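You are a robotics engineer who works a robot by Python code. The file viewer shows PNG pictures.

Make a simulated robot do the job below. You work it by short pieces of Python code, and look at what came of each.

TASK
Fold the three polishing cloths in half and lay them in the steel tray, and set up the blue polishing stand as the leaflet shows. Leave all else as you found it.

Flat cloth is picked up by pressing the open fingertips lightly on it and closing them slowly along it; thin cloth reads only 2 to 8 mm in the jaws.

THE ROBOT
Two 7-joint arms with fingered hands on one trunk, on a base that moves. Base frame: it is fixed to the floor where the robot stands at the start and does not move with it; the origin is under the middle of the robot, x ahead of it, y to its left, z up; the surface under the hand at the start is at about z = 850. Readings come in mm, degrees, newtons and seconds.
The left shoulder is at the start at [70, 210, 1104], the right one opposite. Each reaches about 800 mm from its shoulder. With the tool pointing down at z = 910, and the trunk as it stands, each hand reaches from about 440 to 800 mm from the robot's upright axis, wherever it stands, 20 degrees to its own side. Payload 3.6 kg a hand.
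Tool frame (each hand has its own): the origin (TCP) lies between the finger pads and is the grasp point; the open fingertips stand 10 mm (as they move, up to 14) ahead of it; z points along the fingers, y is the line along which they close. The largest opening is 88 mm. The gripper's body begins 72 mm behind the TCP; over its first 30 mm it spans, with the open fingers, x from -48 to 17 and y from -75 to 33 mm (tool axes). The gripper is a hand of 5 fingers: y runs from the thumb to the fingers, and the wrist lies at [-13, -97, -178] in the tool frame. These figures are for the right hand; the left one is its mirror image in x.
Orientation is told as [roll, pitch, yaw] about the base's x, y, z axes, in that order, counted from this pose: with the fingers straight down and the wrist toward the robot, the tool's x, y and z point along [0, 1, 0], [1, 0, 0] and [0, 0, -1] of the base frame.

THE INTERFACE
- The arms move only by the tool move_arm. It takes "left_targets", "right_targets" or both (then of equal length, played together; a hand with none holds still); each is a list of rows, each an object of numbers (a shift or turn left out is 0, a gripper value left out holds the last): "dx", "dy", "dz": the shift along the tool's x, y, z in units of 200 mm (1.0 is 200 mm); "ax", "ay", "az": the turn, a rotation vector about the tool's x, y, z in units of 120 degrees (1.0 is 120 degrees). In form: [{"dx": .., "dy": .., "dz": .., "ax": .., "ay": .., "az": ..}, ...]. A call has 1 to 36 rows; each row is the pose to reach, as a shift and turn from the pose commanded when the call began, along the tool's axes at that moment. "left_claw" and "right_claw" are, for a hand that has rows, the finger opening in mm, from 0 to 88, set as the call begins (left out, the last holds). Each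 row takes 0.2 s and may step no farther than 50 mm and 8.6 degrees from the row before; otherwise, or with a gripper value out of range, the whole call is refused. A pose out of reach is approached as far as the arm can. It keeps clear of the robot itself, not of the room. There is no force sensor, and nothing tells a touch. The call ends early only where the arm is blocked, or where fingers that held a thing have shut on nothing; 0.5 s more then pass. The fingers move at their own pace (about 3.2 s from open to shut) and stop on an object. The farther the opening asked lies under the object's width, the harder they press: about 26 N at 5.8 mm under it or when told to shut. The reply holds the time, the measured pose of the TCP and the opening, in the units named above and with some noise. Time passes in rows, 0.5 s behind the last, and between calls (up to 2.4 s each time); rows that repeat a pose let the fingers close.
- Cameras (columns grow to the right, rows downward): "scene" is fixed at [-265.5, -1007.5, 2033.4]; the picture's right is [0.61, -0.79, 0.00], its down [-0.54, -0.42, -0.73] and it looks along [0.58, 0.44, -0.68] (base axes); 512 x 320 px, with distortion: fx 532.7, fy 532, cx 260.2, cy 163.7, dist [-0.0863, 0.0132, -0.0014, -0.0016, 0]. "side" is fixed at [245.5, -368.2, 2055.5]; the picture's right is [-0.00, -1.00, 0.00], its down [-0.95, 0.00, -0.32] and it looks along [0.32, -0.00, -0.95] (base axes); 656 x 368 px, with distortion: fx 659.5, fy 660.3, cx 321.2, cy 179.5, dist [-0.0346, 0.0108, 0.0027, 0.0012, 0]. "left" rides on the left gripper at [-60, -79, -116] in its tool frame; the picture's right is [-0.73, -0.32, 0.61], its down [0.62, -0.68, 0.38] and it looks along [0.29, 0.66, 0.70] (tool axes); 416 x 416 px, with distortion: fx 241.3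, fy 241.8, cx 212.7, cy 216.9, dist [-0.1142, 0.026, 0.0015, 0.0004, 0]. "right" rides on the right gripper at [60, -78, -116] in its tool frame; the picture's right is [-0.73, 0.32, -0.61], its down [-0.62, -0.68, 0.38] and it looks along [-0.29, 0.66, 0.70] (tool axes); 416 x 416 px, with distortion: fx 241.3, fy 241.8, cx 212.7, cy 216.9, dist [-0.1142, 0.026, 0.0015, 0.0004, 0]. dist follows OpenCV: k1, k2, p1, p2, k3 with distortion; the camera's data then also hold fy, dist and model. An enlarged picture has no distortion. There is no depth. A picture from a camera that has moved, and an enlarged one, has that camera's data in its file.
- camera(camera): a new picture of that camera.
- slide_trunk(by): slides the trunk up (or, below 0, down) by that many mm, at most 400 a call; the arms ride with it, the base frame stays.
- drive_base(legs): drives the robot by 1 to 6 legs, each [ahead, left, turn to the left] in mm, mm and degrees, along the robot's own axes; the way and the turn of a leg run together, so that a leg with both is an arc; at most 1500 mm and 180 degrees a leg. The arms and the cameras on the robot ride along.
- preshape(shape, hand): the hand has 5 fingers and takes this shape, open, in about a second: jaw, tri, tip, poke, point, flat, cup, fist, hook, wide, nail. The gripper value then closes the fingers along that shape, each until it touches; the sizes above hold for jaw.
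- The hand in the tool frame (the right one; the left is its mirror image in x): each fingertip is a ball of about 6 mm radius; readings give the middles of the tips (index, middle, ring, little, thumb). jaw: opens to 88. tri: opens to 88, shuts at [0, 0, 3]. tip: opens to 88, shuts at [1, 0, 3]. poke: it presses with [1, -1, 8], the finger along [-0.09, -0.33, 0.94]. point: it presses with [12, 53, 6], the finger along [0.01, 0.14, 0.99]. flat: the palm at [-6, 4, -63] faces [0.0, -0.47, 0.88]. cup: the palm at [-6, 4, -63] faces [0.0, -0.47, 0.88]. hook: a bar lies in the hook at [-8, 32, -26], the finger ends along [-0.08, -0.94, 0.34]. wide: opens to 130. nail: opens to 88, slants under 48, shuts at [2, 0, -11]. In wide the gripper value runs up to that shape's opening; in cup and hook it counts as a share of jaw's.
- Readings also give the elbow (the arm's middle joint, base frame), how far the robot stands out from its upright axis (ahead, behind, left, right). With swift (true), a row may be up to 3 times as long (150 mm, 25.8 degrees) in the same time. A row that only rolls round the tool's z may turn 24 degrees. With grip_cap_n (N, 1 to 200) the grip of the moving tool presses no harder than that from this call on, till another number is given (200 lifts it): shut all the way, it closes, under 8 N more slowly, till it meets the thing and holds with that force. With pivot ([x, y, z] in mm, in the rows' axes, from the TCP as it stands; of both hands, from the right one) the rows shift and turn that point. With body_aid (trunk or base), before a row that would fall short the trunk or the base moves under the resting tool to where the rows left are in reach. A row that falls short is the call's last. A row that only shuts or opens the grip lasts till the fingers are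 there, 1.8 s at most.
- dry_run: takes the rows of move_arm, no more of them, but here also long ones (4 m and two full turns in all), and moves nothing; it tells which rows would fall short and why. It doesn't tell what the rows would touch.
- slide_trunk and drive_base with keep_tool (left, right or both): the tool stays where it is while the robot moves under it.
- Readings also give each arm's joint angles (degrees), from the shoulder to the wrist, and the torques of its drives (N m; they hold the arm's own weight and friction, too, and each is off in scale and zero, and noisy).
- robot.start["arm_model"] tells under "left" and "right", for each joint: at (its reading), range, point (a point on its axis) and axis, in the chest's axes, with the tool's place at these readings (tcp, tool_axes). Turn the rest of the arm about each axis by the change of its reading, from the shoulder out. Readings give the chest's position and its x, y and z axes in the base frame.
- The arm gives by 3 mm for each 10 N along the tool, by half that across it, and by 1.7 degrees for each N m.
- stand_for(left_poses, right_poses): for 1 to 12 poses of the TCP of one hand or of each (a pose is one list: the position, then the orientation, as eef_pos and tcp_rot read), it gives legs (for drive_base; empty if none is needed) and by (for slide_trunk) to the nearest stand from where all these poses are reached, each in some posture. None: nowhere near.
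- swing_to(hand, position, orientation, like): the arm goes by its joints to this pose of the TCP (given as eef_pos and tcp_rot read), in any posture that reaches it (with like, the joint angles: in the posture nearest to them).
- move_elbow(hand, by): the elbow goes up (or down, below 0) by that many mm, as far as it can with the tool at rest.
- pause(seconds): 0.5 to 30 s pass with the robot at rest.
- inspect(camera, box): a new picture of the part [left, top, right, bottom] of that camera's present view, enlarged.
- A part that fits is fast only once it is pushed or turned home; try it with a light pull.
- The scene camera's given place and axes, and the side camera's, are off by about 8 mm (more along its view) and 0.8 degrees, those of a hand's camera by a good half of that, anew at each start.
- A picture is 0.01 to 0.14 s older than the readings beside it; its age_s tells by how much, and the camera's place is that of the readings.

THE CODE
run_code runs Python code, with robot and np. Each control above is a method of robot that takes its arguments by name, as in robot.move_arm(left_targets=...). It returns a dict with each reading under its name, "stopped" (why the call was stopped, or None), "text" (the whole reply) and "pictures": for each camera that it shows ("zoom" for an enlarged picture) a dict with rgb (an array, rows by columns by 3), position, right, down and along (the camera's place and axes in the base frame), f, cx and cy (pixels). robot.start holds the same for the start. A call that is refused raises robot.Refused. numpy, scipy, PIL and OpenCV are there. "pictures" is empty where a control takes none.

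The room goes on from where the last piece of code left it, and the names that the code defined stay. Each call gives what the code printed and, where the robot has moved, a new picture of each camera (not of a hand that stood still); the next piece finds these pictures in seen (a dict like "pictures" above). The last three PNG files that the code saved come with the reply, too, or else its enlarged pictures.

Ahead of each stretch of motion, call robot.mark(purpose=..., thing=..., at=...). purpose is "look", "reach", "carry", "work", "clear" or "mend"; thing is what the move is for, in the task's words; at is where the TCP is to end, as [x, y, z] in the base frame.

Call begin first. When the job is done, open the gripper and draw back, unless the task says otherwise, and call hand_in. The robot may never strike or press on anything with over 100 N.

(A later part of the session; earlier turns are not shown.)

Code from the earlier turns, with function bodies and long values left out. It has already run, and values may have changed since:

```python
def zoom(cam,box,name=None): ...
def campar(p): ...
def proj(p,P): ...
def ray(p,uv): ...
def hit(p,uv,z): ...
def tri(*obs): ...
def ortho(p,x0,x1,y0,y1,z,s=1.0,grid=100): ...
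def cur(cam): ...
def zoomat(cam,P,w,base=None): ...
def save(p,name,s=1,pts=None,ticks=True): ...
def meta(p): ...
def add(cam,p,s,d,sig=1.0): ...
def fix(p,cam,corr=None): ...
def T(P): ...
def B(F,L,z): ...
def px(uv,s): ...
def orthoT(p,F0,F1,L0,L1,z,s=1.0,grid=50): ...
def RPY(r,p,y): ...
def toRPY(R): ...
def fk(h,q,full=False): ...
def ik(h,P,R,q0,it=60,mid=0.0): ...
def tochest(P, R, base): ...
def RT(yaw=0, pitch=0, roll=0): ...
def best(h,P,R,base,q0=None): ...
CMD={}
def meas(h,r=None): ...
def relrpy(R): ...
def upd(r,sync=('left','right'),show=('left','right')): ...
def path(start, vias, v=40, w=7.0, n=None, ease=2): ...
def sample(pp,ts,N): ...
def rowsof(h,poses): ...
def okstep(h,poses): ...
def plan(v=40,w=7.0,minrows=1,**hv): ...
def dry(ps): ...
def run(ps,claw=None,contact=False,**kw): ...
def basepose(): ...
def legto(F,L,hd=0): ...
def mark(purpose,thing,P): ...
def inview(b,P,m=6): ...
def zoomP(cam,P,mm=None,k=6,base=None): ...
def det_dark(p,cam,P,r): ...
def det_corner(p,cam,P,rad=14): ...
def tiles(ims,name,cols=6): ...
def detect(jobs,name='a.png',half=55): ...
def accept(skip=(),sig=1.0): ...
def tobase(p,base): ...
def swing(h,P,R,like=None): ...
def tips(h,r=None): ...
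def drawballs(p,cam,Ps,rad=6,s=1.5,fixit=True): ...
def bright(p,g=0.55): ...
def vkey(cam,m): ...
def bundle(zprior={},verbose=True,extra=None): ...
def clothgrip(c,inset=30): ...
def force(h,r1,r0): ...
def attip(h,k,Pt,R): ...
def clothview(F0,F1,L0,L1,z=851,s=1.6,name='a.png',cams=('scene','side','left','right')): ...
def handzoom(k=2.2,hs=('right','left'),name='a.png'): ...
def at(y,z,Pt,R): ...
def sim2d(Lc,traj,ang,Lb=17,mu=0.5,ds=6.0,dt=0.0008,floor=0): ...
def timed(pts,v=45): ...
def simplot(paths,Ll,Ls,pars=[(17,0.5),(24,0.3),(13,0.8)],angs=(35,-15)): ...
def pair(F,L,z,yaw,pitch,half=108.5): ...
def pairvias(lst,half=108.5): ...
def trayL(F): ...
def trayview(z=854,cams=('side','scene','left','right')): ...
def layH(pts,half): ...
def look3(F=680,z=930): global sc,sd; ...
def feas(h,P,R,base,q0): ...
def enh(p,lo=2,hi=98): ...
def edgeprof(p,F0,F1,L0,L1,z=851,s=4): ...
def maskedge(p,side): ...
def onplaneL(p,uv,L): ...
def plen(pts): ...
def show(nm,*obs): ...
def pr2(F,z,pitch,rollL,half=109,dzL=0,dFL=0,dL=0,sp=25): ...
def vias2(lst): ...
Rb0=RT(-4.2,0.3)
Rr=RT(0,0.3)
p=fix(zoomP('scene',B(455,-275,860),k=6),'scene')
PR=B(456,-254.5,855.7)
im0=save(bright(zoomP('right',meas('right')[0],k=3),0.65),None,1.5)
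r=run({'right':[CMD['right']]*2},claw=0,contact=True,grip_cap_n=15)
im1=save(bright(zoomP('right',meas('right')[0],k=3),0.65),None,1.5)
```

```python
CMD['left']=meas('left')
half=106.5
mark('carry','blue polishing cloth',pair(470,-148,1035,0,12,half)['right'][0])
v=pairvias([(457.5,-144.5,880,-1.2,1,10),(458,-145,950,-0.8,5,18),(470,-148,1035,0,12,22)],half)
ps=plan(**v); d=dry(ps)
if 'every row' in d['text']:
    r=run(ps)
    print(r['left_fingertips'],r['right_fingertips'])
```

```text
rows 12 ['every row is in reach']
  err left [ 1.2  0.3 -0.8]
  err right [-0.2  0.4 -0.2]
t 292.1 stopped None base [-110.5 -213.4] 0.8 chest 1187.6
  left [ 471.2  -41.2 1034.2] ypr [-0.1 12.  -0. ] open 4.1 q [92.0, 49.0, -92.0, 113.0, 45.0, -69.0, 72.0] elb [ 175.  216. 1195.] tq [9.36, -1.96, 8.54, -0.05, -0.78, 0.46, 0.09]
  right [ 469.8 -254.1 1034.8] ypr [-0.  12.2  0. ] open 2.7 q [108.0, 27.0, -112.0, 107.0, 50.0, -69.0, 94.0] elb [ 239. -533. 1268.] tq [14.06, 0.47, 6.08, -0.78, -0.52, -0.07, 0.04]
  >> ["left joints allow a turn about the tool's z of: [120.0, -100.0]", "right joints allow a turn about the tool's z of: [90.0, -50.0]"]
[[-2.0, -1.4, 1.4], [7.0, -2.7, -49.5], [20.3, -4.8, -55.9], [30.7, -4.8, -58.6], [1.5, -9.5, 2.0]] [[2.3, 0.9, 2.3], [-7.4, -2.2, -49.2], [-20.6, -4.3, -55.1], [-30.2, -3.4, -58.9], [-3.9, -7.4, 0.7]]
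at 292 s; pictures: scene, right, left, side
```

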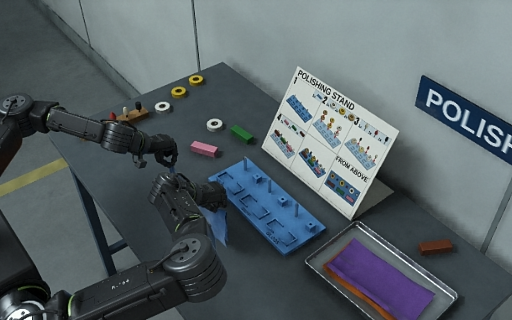

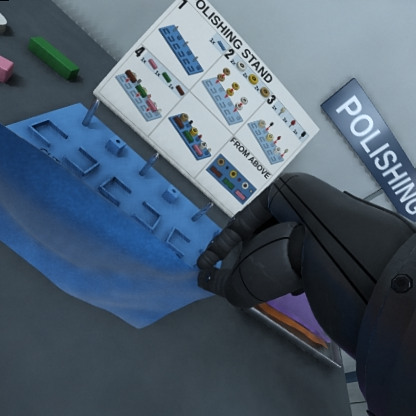

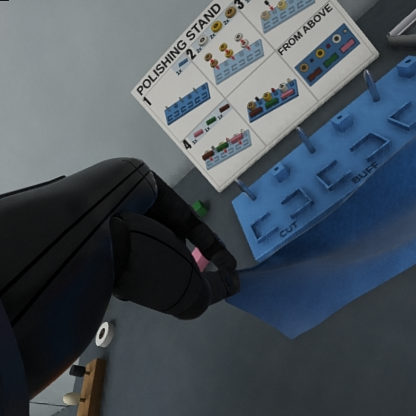

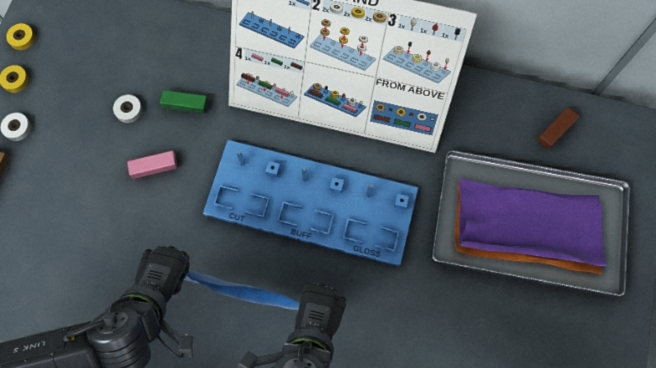

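```python
sc=fix(zoomP('scene',B(470,-148,960),k=3.2),'scene'); save(bright(sc,0.6),'b.png',2.2)
sd=fix(zoomP('side',B(480,-148,960),k=2.8),'side'); save(bright(sd,0.6),'c.png',1.8)
hl=fix(cur('left'),'left'); hr=fix(cur('right'),'right')
tiles([save(bright(h,0.7),None,1.5) for h in(hr,hl)],'a.png',2)
```

```text
at 296 s; pictures: b.png, c.png, a.png
```

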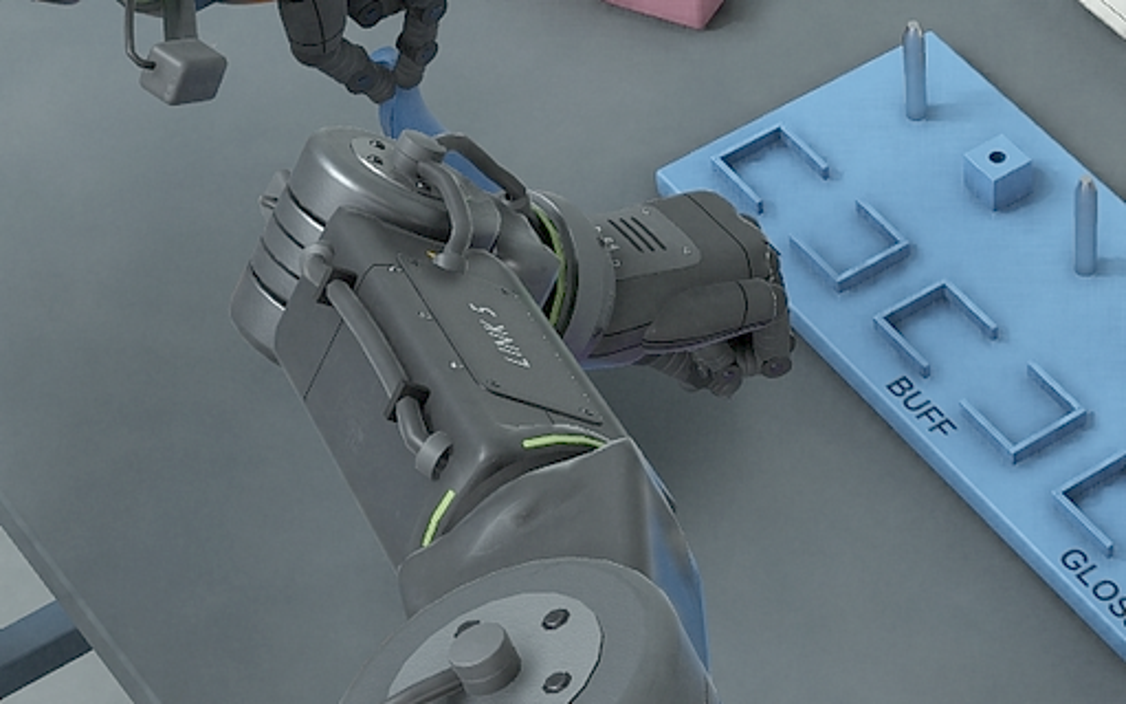

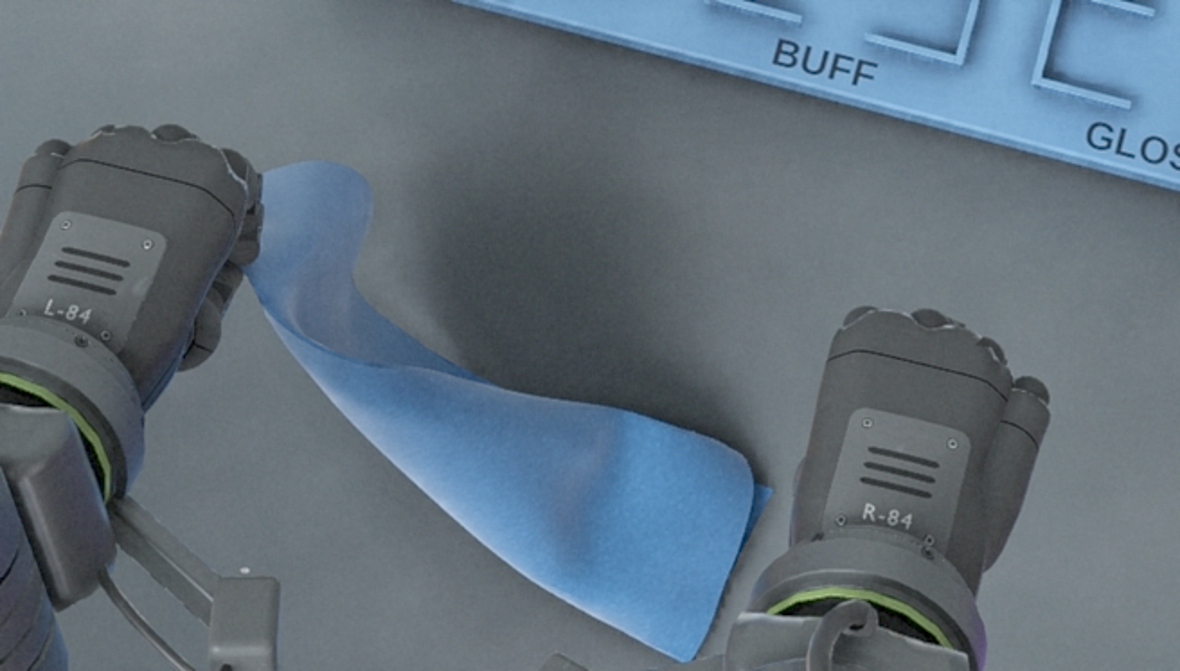

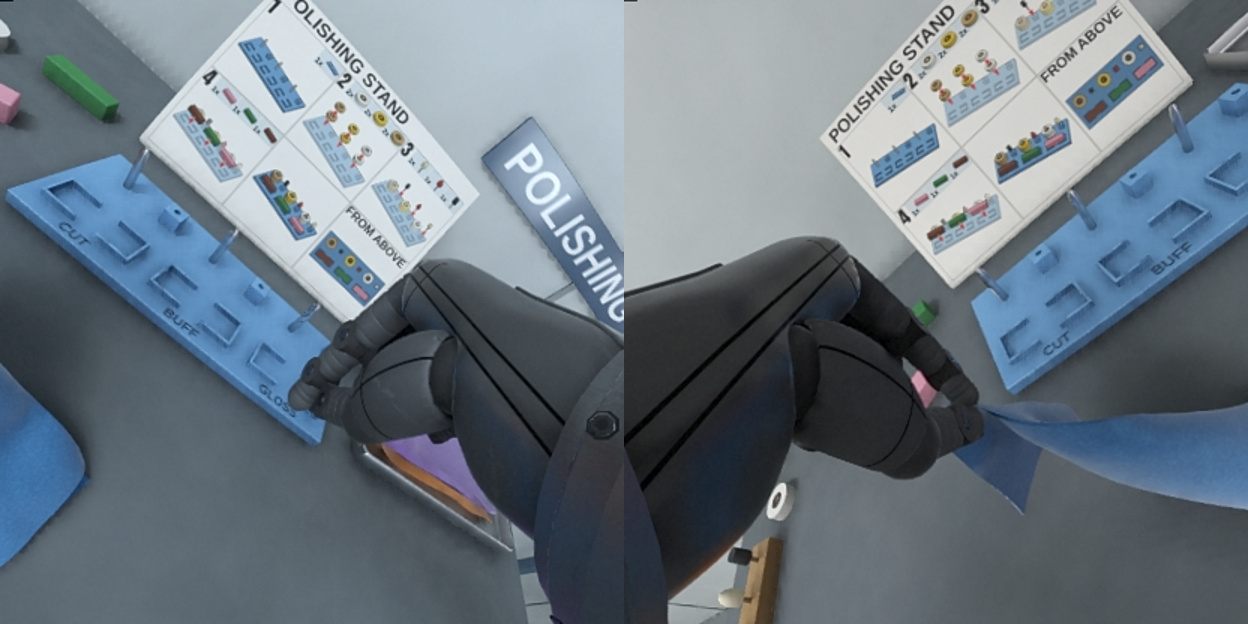

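```python
mark('mend','blue polishing cloth',B(480,-110,1165))
ps=plan(left=[(B(472,-75,1100),RT(0,13),20),(B(480,-110,1165),RT(0,14),16)],
        right=[(B(470,-290,1025),RT(0,9,12),20),(B(470,-290,1010),RT(0,6,30),16)])
d=dry(ps)
if 'every row' in d['text']:
    r=run(ps,claw={'left':None,'right':45})
    print(r['left_fingertips'],r['right_fingertips'])
```

```text
rows 10 ['every row is in reach']
  err left [-0.2  0.1 -0.9]
  err right [-0.3  0.2 -0.4]
t 299.5 stopped None base [-110.5 -213.4] 0.8 chest 1187.3
  left [ 479.8 -109.9 1164.1] ypr [-0.1 13.9  0.1] open 4.1 q [117.0, 35.0, -101.0, 104.0, 64.0, -71.0, 74.0] elb [ 194.  157. 1305.] tq [9.43, -1.88, 8.31, -1.26, -0.81, 0.45, 0.06]
  right [ 469.7 -289.8 1009.6] ypr [-0.2  6.1 30. ] open 45.4 q [98.0, 48.0, -107.0, 109.0, 50.0, -38.0, 94.0] elb [ 192. -625. 1209.] tq [12.39, -0.69, 6.69, 0.37, -0.4, 0.3, 0.07]
  >> ["left joints allow a turn about the tool's z of: [110.0, -80.0]", "right joints allow a turn about the tool's z of: [120.0, -120.0]"]
[[-2.0, -1.4, 1.4], [7.0, -2.7, -49.5], [20.3, -4.8, -55.9], [30.7, -4.8, -58.6], [1.5, -9.5, 2.0]] [[-0.2, 28.1, 3.4], [-7.7, -3.1, -40.0], [-21.2, -5.6, -46.5], [-30.1, -7.1, -52.3], [1.2, -30.5, 2.3]]
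at 300 s; pictures: scene, right, left, side
```

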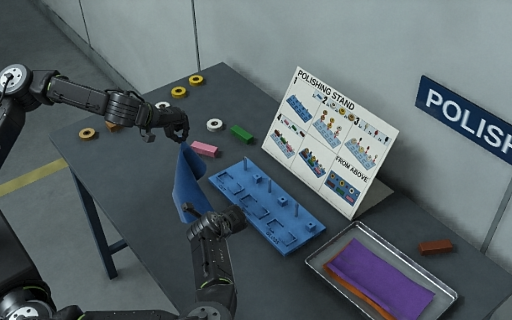

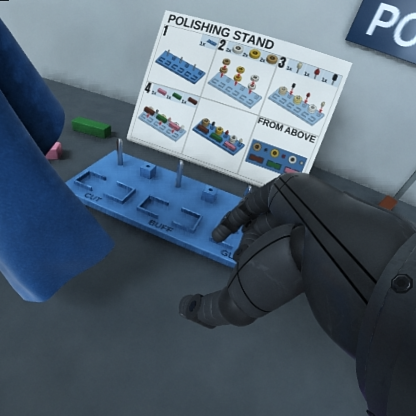

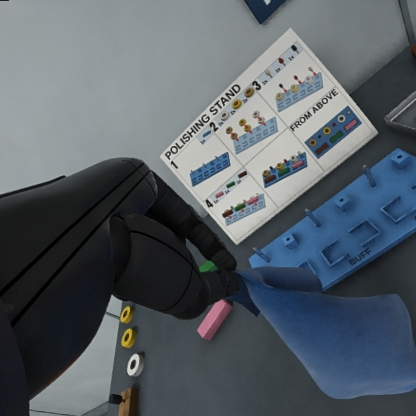

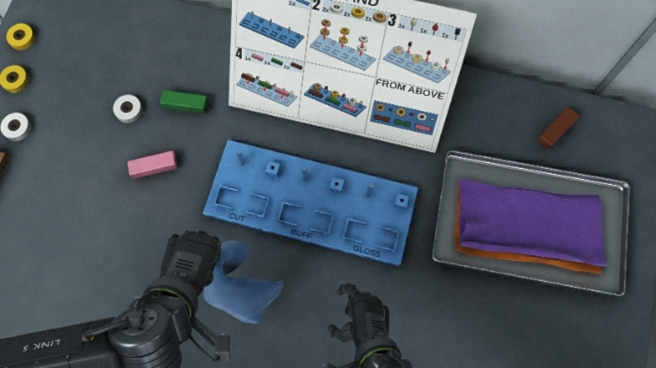

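```python
sc=fix(zoomP('scene',B(480,-150,1000),k=3),'scene'); save(bright(sc,0.6),'b.png',2.2)
sd=fix(zoomP('side',B(480,-150,1000),k=3.5),'side'); save(bright(sd,0.6),'c.png',1.8)
hl=fix(cur('left'),'left'); hr=fix(cur('right'),'right')
tiles([save(bright(h,0.7),None,1.5) for h in(hr,hl)],'a.png',2)
```

```text
at 303 s; pictures: b.png, c.png, a.png
```

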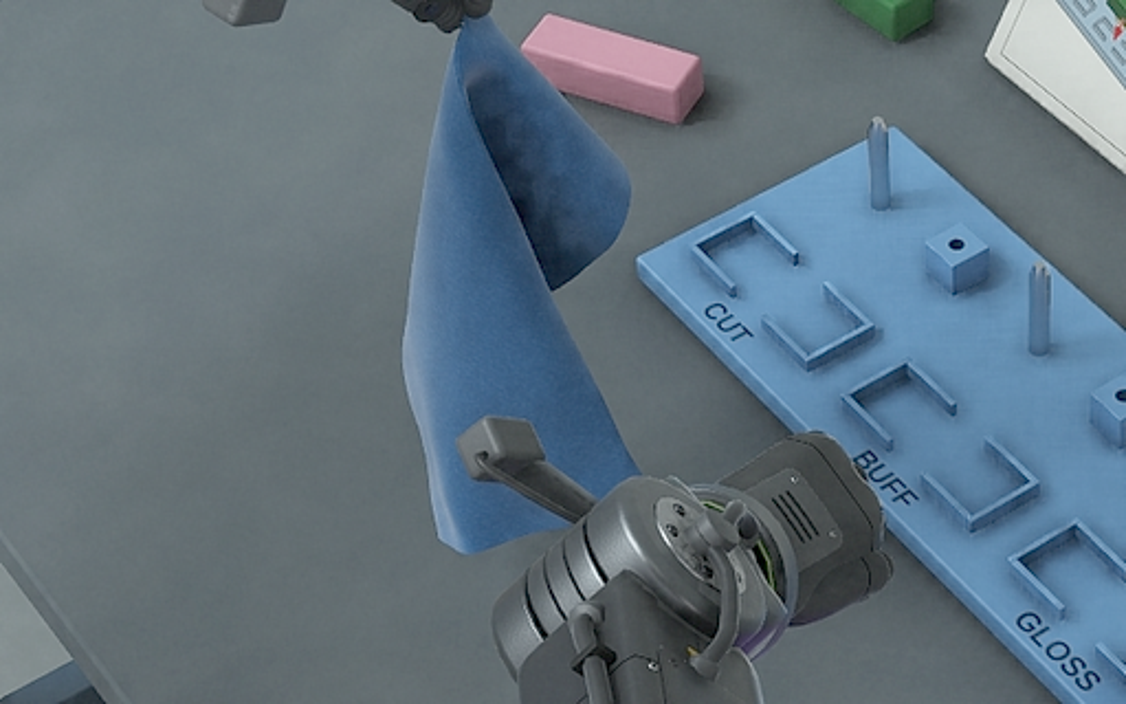

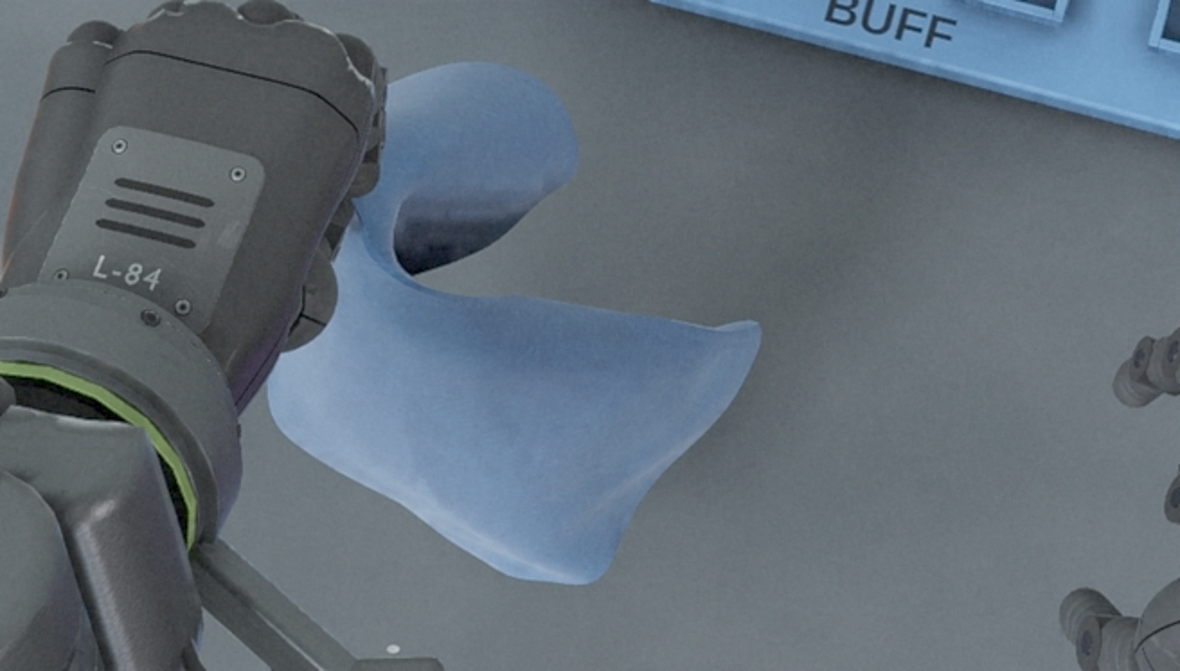

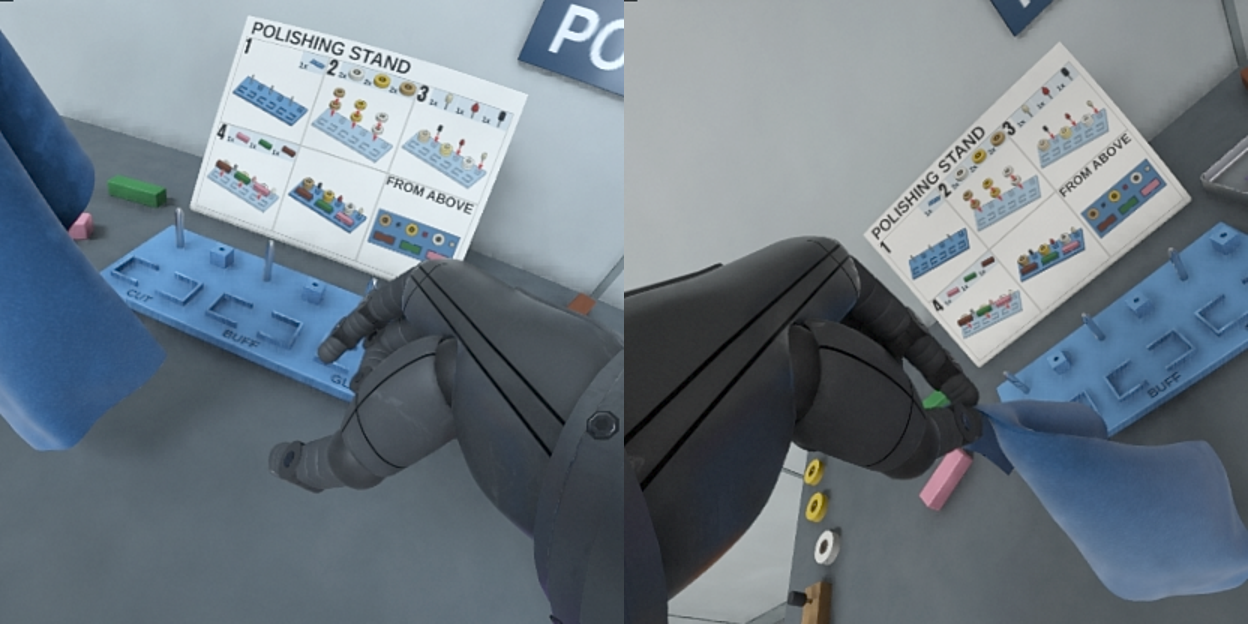

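```python
Pp=meas('left')[0]
show('A',(sd,px((757,325),1.8)),(hr,px((165,356),1.5)))
show('B',(sd,px((595,580),1.8)),(hr,px((70,447),1.5)),(sc,px((470,553),2.2)))
show('C',(sd,px((515,575),1.8)),(hr,px((35,448),1.5)),(sc,px((440,540),2.2)))
show('far lobe',(sd,px((577,170),1.8)),(hr,px((93,190),1.5)),(sc,px((628,205),2.2)))
h3=fix(zoom('right',[0,190,130,320]),'right'); save(bright(h3,0.55),'a.png',1.8)
h4=fix(zoom('left',[216,216,416,416]),'left'); save(bright(h4,0.55),'b.png',1.8)
s3=fix(zoomP('scene',B(460,-150,920),k=6),'scene'); save(bright(s3,0.6),'c.png',2)
```

```text
A [ 501. -186.  946.] [1.1, 1.1] dist 232.0
B [ 428. -156.  917.] [0.3, 8.0, 8.3] dist 257.0
C [ 424. -132.  906.] [1.6, 4.5, 6.1] dist 265.0
far lobe [ 516. -141. 1047.] [4.1, 3.7, 7.2] dist 127.0
at 303 s; pictures: a.png, b.png, c.png
```

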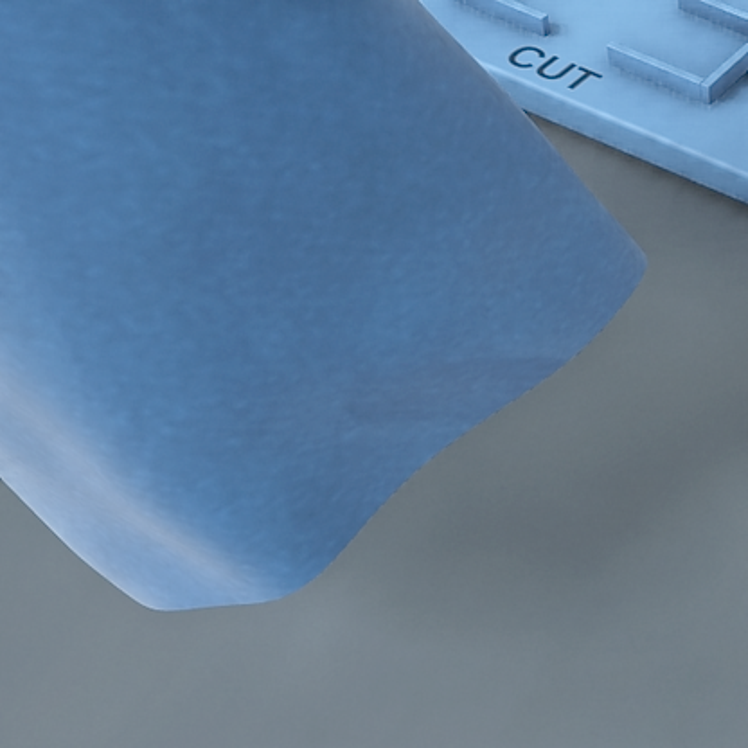

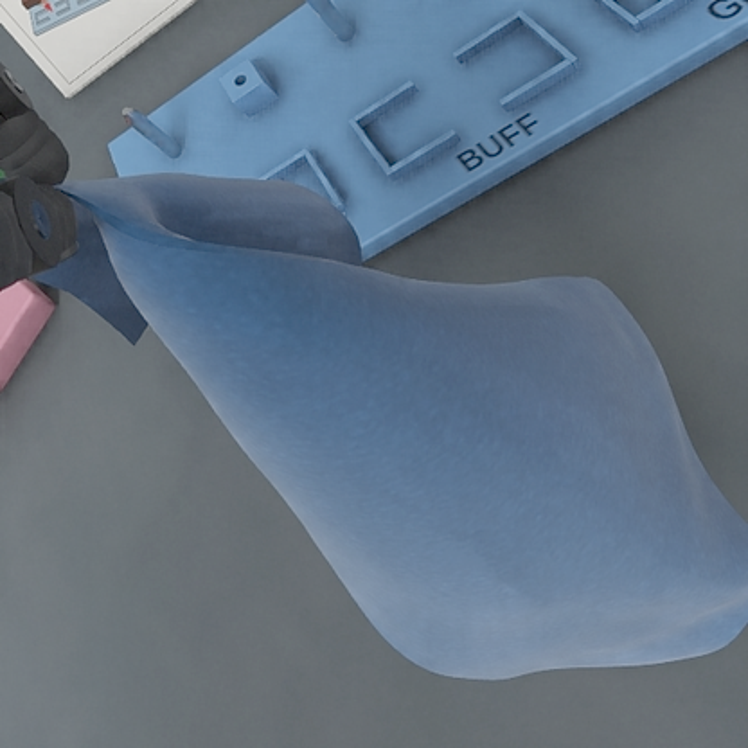

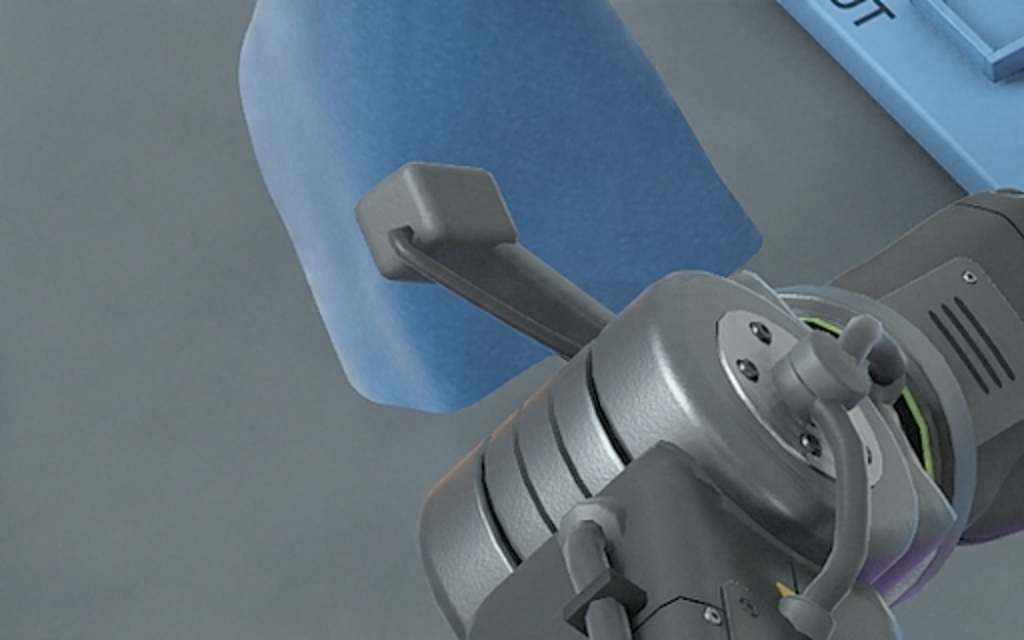

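```python
def four():
    global h3,s3,d3,h4
    h3=fix(zoom('right',[0,170,150,320]),'right')
    s3=fix(zoomP('scene',B(460,-150,930),k=6),'scene')
    d3=fix(zoomP('side',B(465,-150,940),k=5),'side')
    h4=fix(zoom('left',[216,216,416,416]),'left')
    tiles([save(bright(h3,0.55),None,1.6),save(bright(h4,0.55),None,1.6)],'a.png',2)
    save(bright(s3,0.6),'b.png',2); save(bright(d3,0.6),'c.png',1.6)
four()
```

```text
at 303 s; pictures: a.png, b.png, c.png
```

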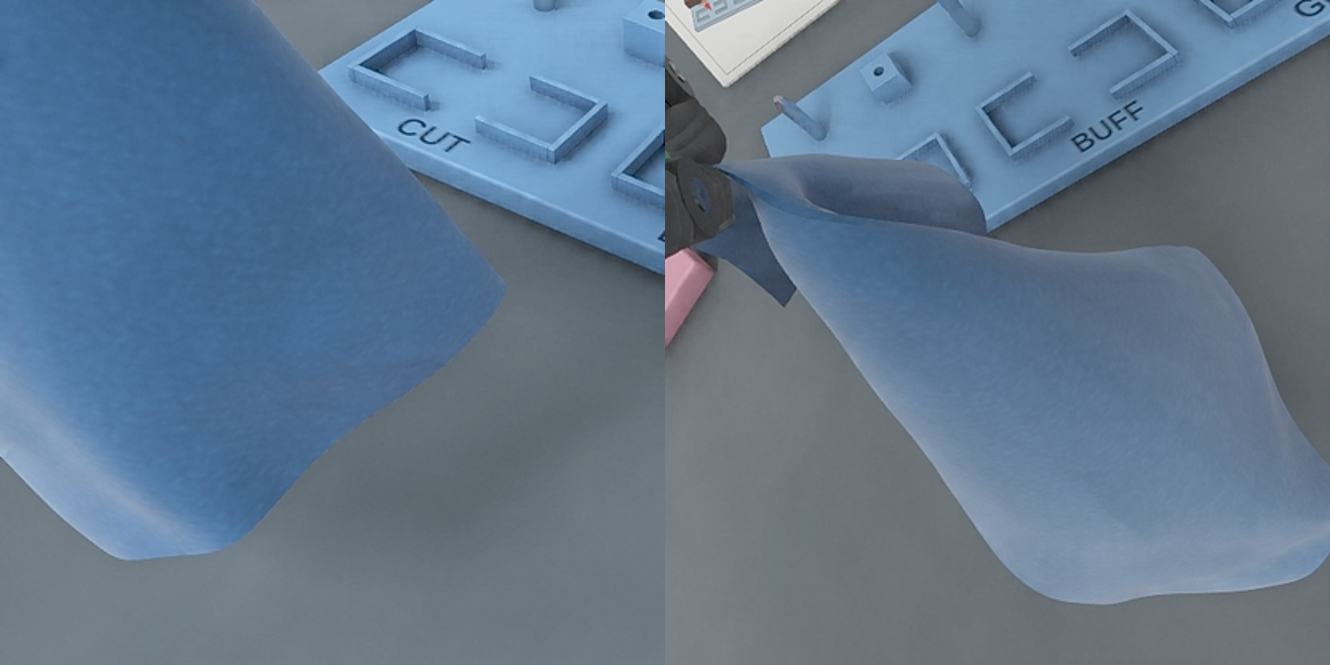

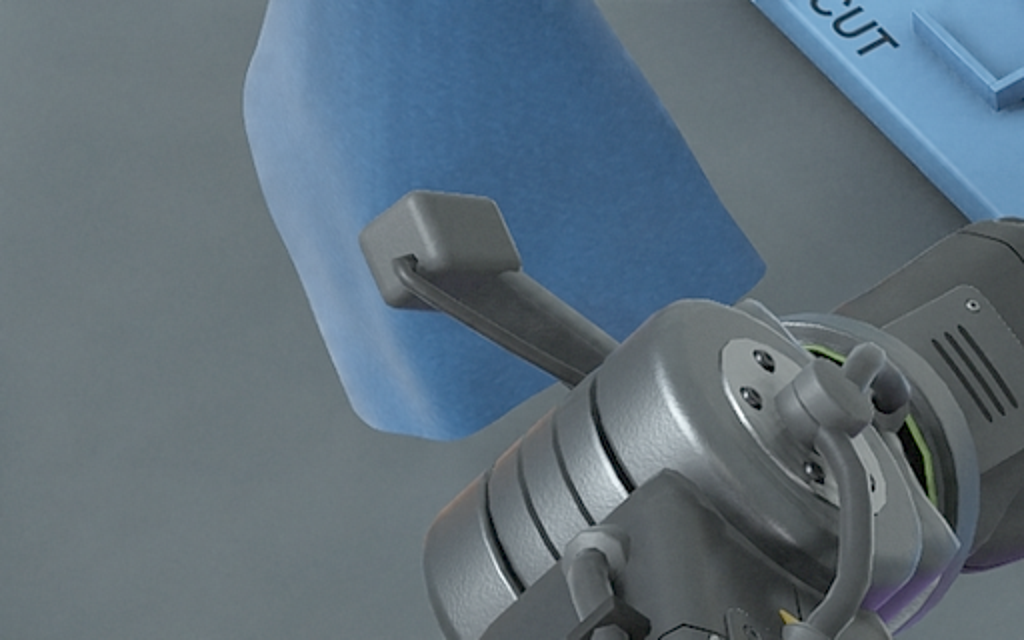

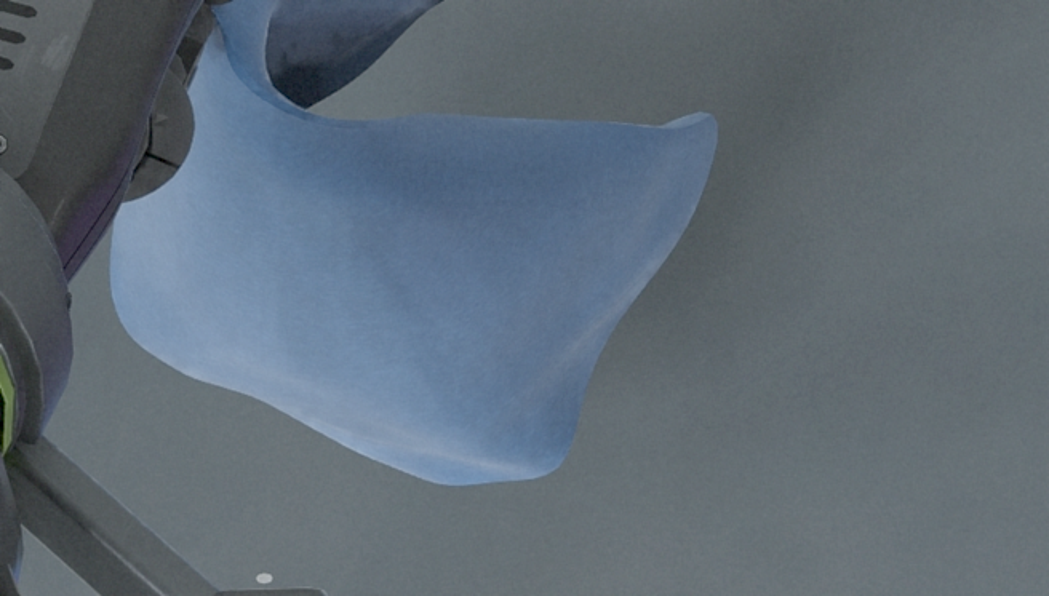

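```python
A_=show('A',(d3,px((714,120),1.6)),(h3,px((505,290),1.6)),(s3,px((766,268),2)))
M_=show('M',(d3,px((612,330),1.6)),(h3,px((340,441),1.6)))
B_=show('B',(d3,px((556,470),1.6)),(h3,px((230,547),1.6)),(s3,px((455,439),2)))
C_=show('C',(d3,px((445,484),1.6)),(h3,px((120,558),1.6)),(s3,px((362,422),2)))
show('D',(d3,px((125,330),1.6)),(s3,px((244,100),2)),(h4,px((1070-665,600),1.6)))
print(np.linalg.norm(A_-M_),np.linalg.norm(M_-B_),np.linalg.norm(B_-C_))
c_,v_=ray(h4,px((784-665,305),1.6)); print(T(c_),T(v_), [ (T(c_+v_*t).round(0),np.linalg.norm(c_+v_*t-Pp).round(0)) for t in(240,250,260,270,280)])
```

```text
A [ 512. -179.  935.] [0.3, 0.7, 0.9] dist 242.0
M [ 464. -167.  920.] [0.9, 0.9] dist 251.0
B [ 434. -163.  918.] [0.0, 0.3, 0.3] dist 256.0
C [ 425. -139.  909.] [1.3, 1.1, 2.4] dist 263.0
D [435. -76. 960.] [3.0, 1.1, 3.8] dist 212.0
51.13409147892517 30.726966572970774 27.226470103320576
[ 383.2 -164.7 1257.1] [ 0.5  0.4 -0.8] [(array([ 499.,  -72., 1068.]), np.float64(105.0)), (array([ 504.,  -68., 1061.]), np.float64(114.0)), (array([ 509.,  -65., 1053.]), np.float64(124.0)), (array([ 514.,  -61., 1045.]), np.float64(133.0)), (array([ 518.,  -57., 1037.]), np.float64(143.0))]
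at 303 s; pictures: none, as the robot has not moved
```

```python
Rg=RT(33,6,52)
G=B(498.5,-159,956.5)
pre=G-Rg[:,2]*42
print(T(pre),T(Rg[:,2]))
mark('mend','blue polishing cloth',G)
ps=plan(right=[(pre-Rg[:,2]*35+B(-8,-4,0),RT(22,6,45),25),(pre,Rg,16)])
ps2={'right':ps['right']+[(G-Rg[:,2]*20,Rg),(G,Rg)]}
d=dry(ps2)
if 'every row' in d['text']:
    r=run(ps)
    hh=fix(zoomP('right',G,k=1.7),'right'); save(bright(hh,0.6),'a.png',2,pts=[G])
    sdz=fix(zoomP('side',G,k=6),'side'); save(bright(sdz,0.6),'b.png',1.6,pts=[G])
```

```text
[ 514.3 -188.2  982.2] [-0.4  0.7 -0.6]
rows 10 ['every row is in reach']
  err right [-0.2  0.7 -0.4]
t 305.5 stopped None base [-110.5 -213.4] 0.8 chest 1187.7
  right [ 514.1 -187.6  981.8] ypr [33.1  6.  52.1] open 45.4 q [72.0, 23.0, -77.0, 57.0, 131.0, -46.0, -11.0] elb [ 246. -509. 1102.] tq [16.78, 0.37, 5.23, 1.92, 0.42, 0.28, 0.01]
  >> ["right joints allow a turn about the tool's z of: [90.0, -30.0]"]
at 306 s; pictures: scene, right, side, a.png, b.png
```

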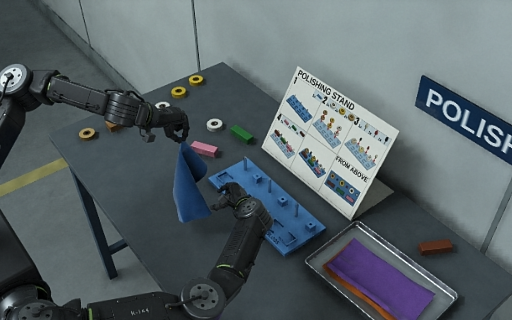

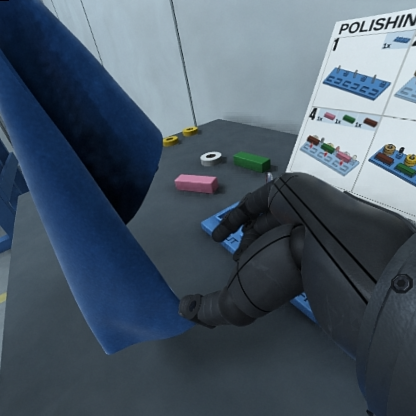

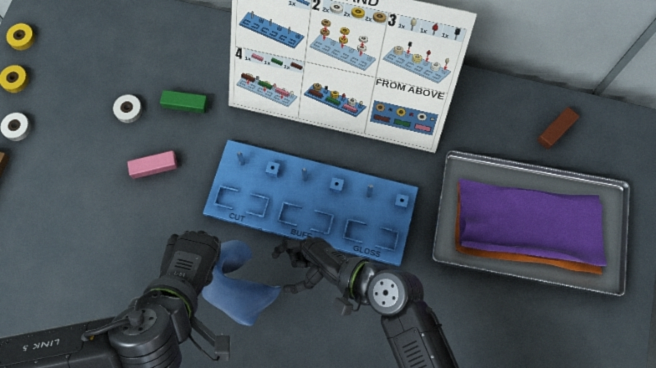

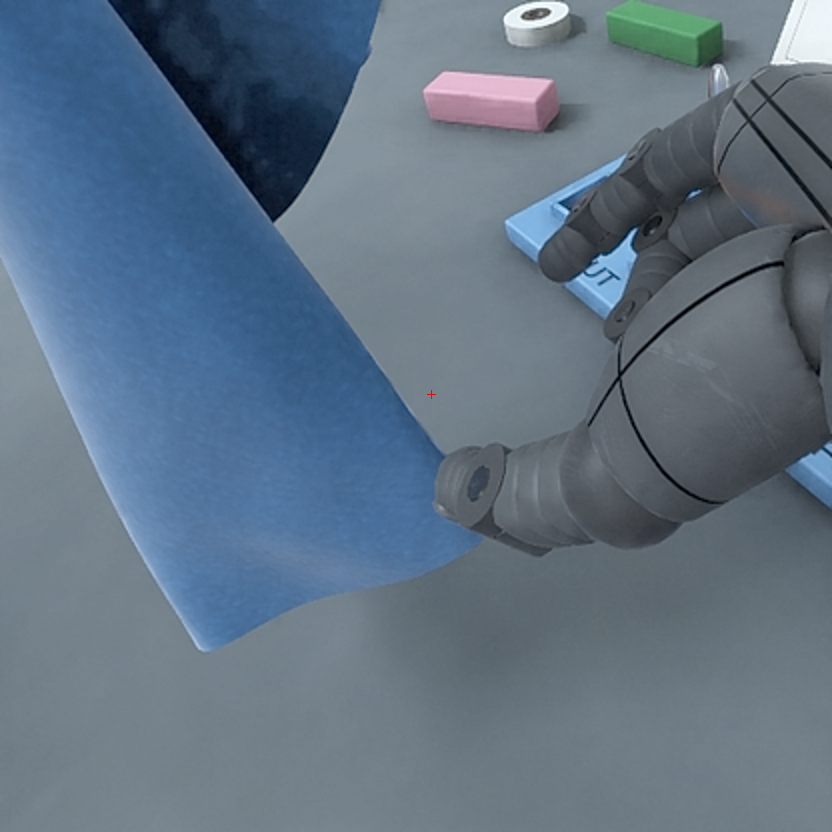

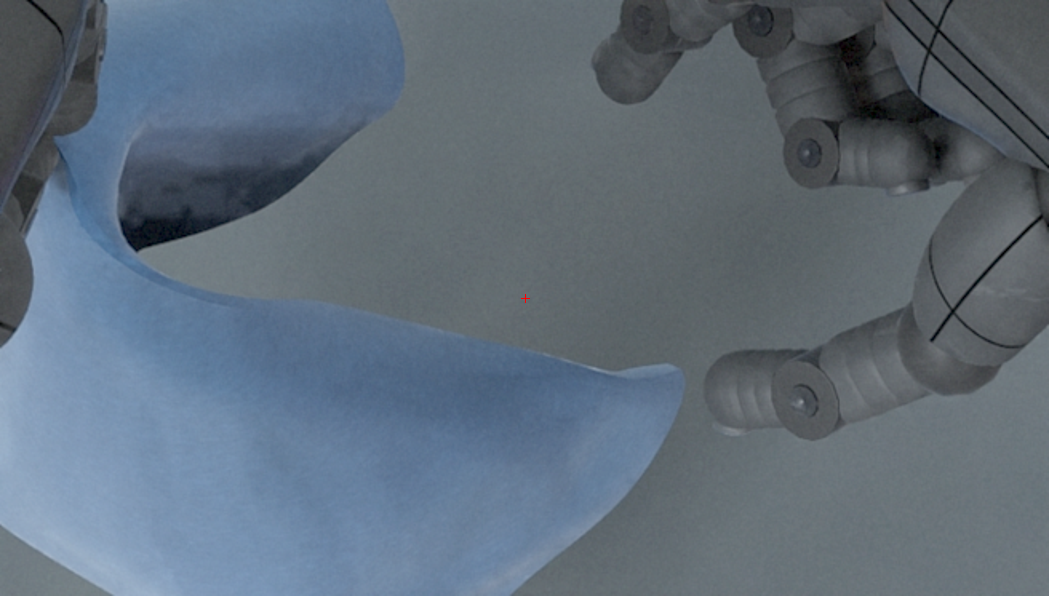

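```python
import time
ims=[];OBA=[]
for i in range(4):
    sdz=fix(zoomP('side',G,k=6,base=bs if i else None),'side') if False else fix(zoomP('side',G,k=6),'side')
    a=sdz['rgb'].astype(float); m=(a[...,2]-a[...,0]>35); m[:170]=False; m[:,470:]=False
    ys,xs=np.where(m); j=np.argmax(xs-0.8*ys); OBA.append((xs[j],ys[j]))
    print(i,xs[j],ys[j],T(hit(sdz,(xs[j],ys[j]),935)).round(1))
    ims.append(save(bright(sdz,0.6),None,0.9,pts=[G]))
tiles(ims,'a.png',2)
```

```text
0 425 232 [ 495.6 -186.4  935. ]
1 425 233 [ 495.3 -186.5  935. ]
2 425 232 [ 495.6 -186.4  935. ]
3 425 232 [ 495.6 -186.4  935. ]
at 306 s; pictures: a.png
```

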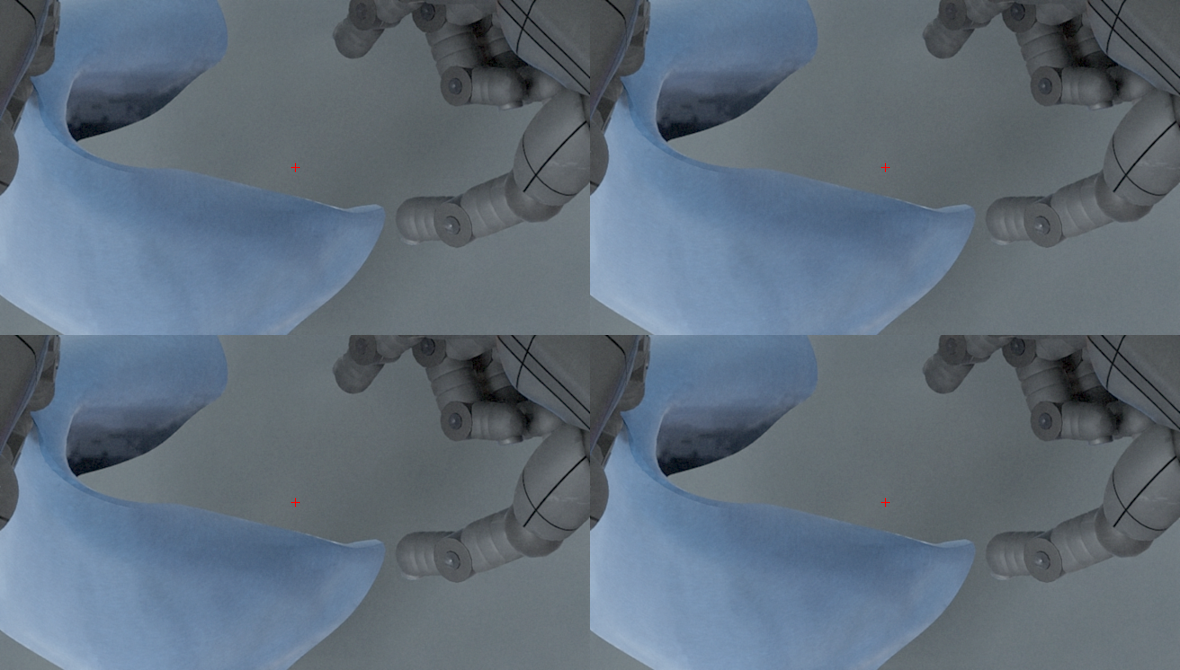

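```python
G=B(488.5,-162,956.5)
mark('mend','blue polishing cloth',G)
ps=plan(right=[(G-Rg[:,2]*30,Rg,10),(G,Rg,10)])
d=dry(ps)
if 'every row' in d['text']:
    r=run(ps)
    hh=fix(zoomP('right',G,k=1.7),'right'); save(bright(hh,0.6),'a.png',2,pts=[G])
    sdz=fix(zoomP('side',G,k=6),'side'); save(bright(sdz,0.6),'b.png',1.6,pts=[G])
    scz=fix(zoomP('scene',G,k=6),'scene'); save(bright(scz,0.6),'c.png',2,pts=[G])
```

```text
rows 6 ['every row is in reach']
  err right [-0.5 -0.6  0.1]
t 307.5 stopped None base [-110.5 -213.4] 0.8 chest 1188.4
  right [ 488.  -162.6  956.6] ypr [33.1  6.  52. ] open 45.4 q [70.0, 24.0, -80.0, 64.0, 130.0, -39.0, -8.0] elb [ 240. -513. 1091.] tq [15.35, 0.11, 5.57, 2.51, 0.31, 0.36, 0.05]
  >> ["right joints allow a turn about the tool's z of: [100.0, -40.0]"]
at 308 s; pictures: scene, right, side, a.png, b.png, c.png
```

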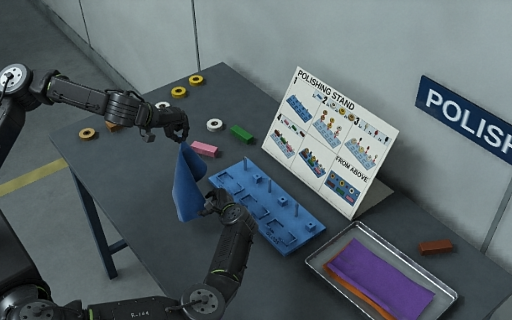

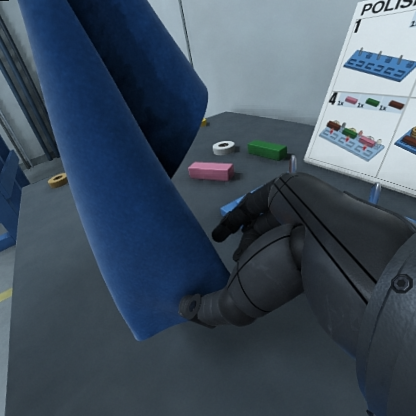

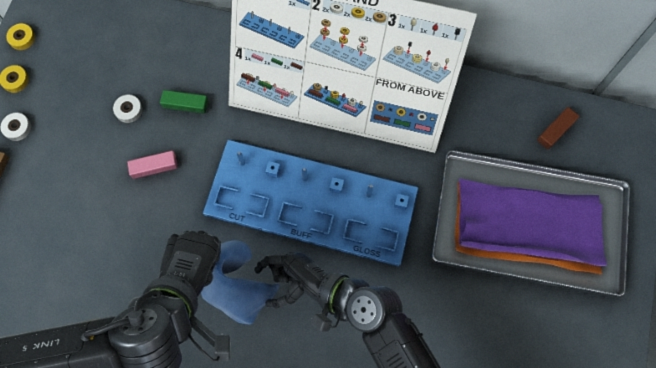

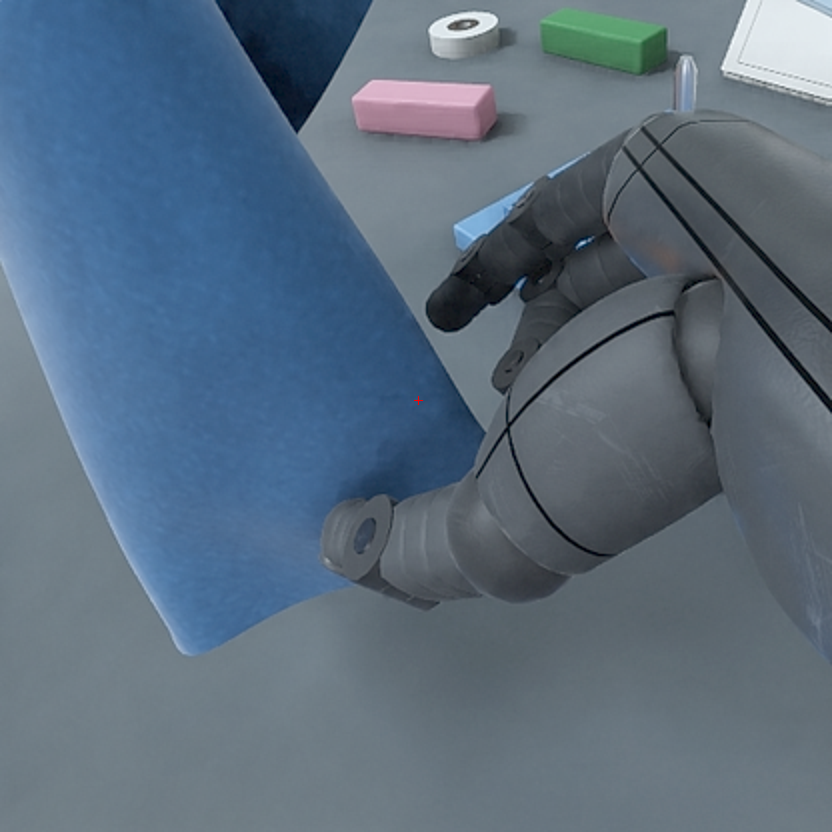

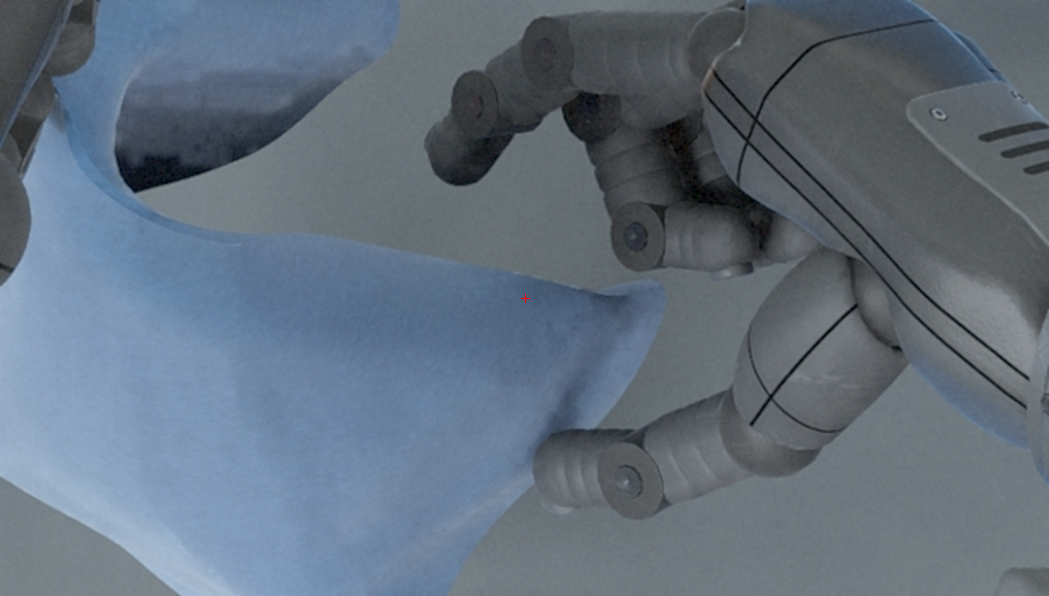

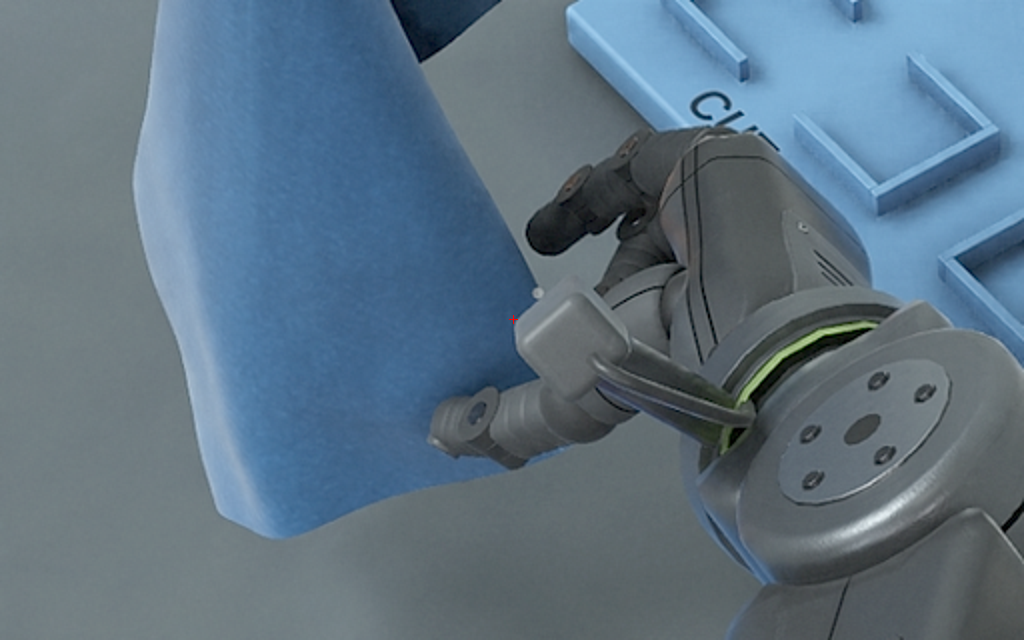

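```python
G2=G+Rg[:,2]*2
r=run({'right':[(G2,Rg)]+[(G2,Rg)]*5},claw=0,grip_cap_n=15)
print(r['right_fingertips'],r['left_opening'])
```

```text
err right [ 0.3 -0.1  0.2]
t 309.4 stopped None base [-110.5 -213.4] 0.8 chest 1188.4
  right [ 488.  -160.7  955.5] ypr [33.1  6.  52. ] open 0.0 q [69.0, 23.0, -80.0, 64.0, 130.0, -39.0, -8.0] elb [ 240. -512. 1090.] tq [15.54, 0.67, 5.7, 2.12, 0.42, 0.29, 0.0]
  >> ["right joints allow a turn about the tool's z of: [100.0, -40.0]"]
[[0.5, 6.4, 4.5], [-7.7, -3.1, -40.0], [-21.2, -5.6, -46.5], [-30.1, -7.1, -52.3], [0.1, -7.5, 3.2]] 4.1
at 310 s; pictures: scene, right, side
```

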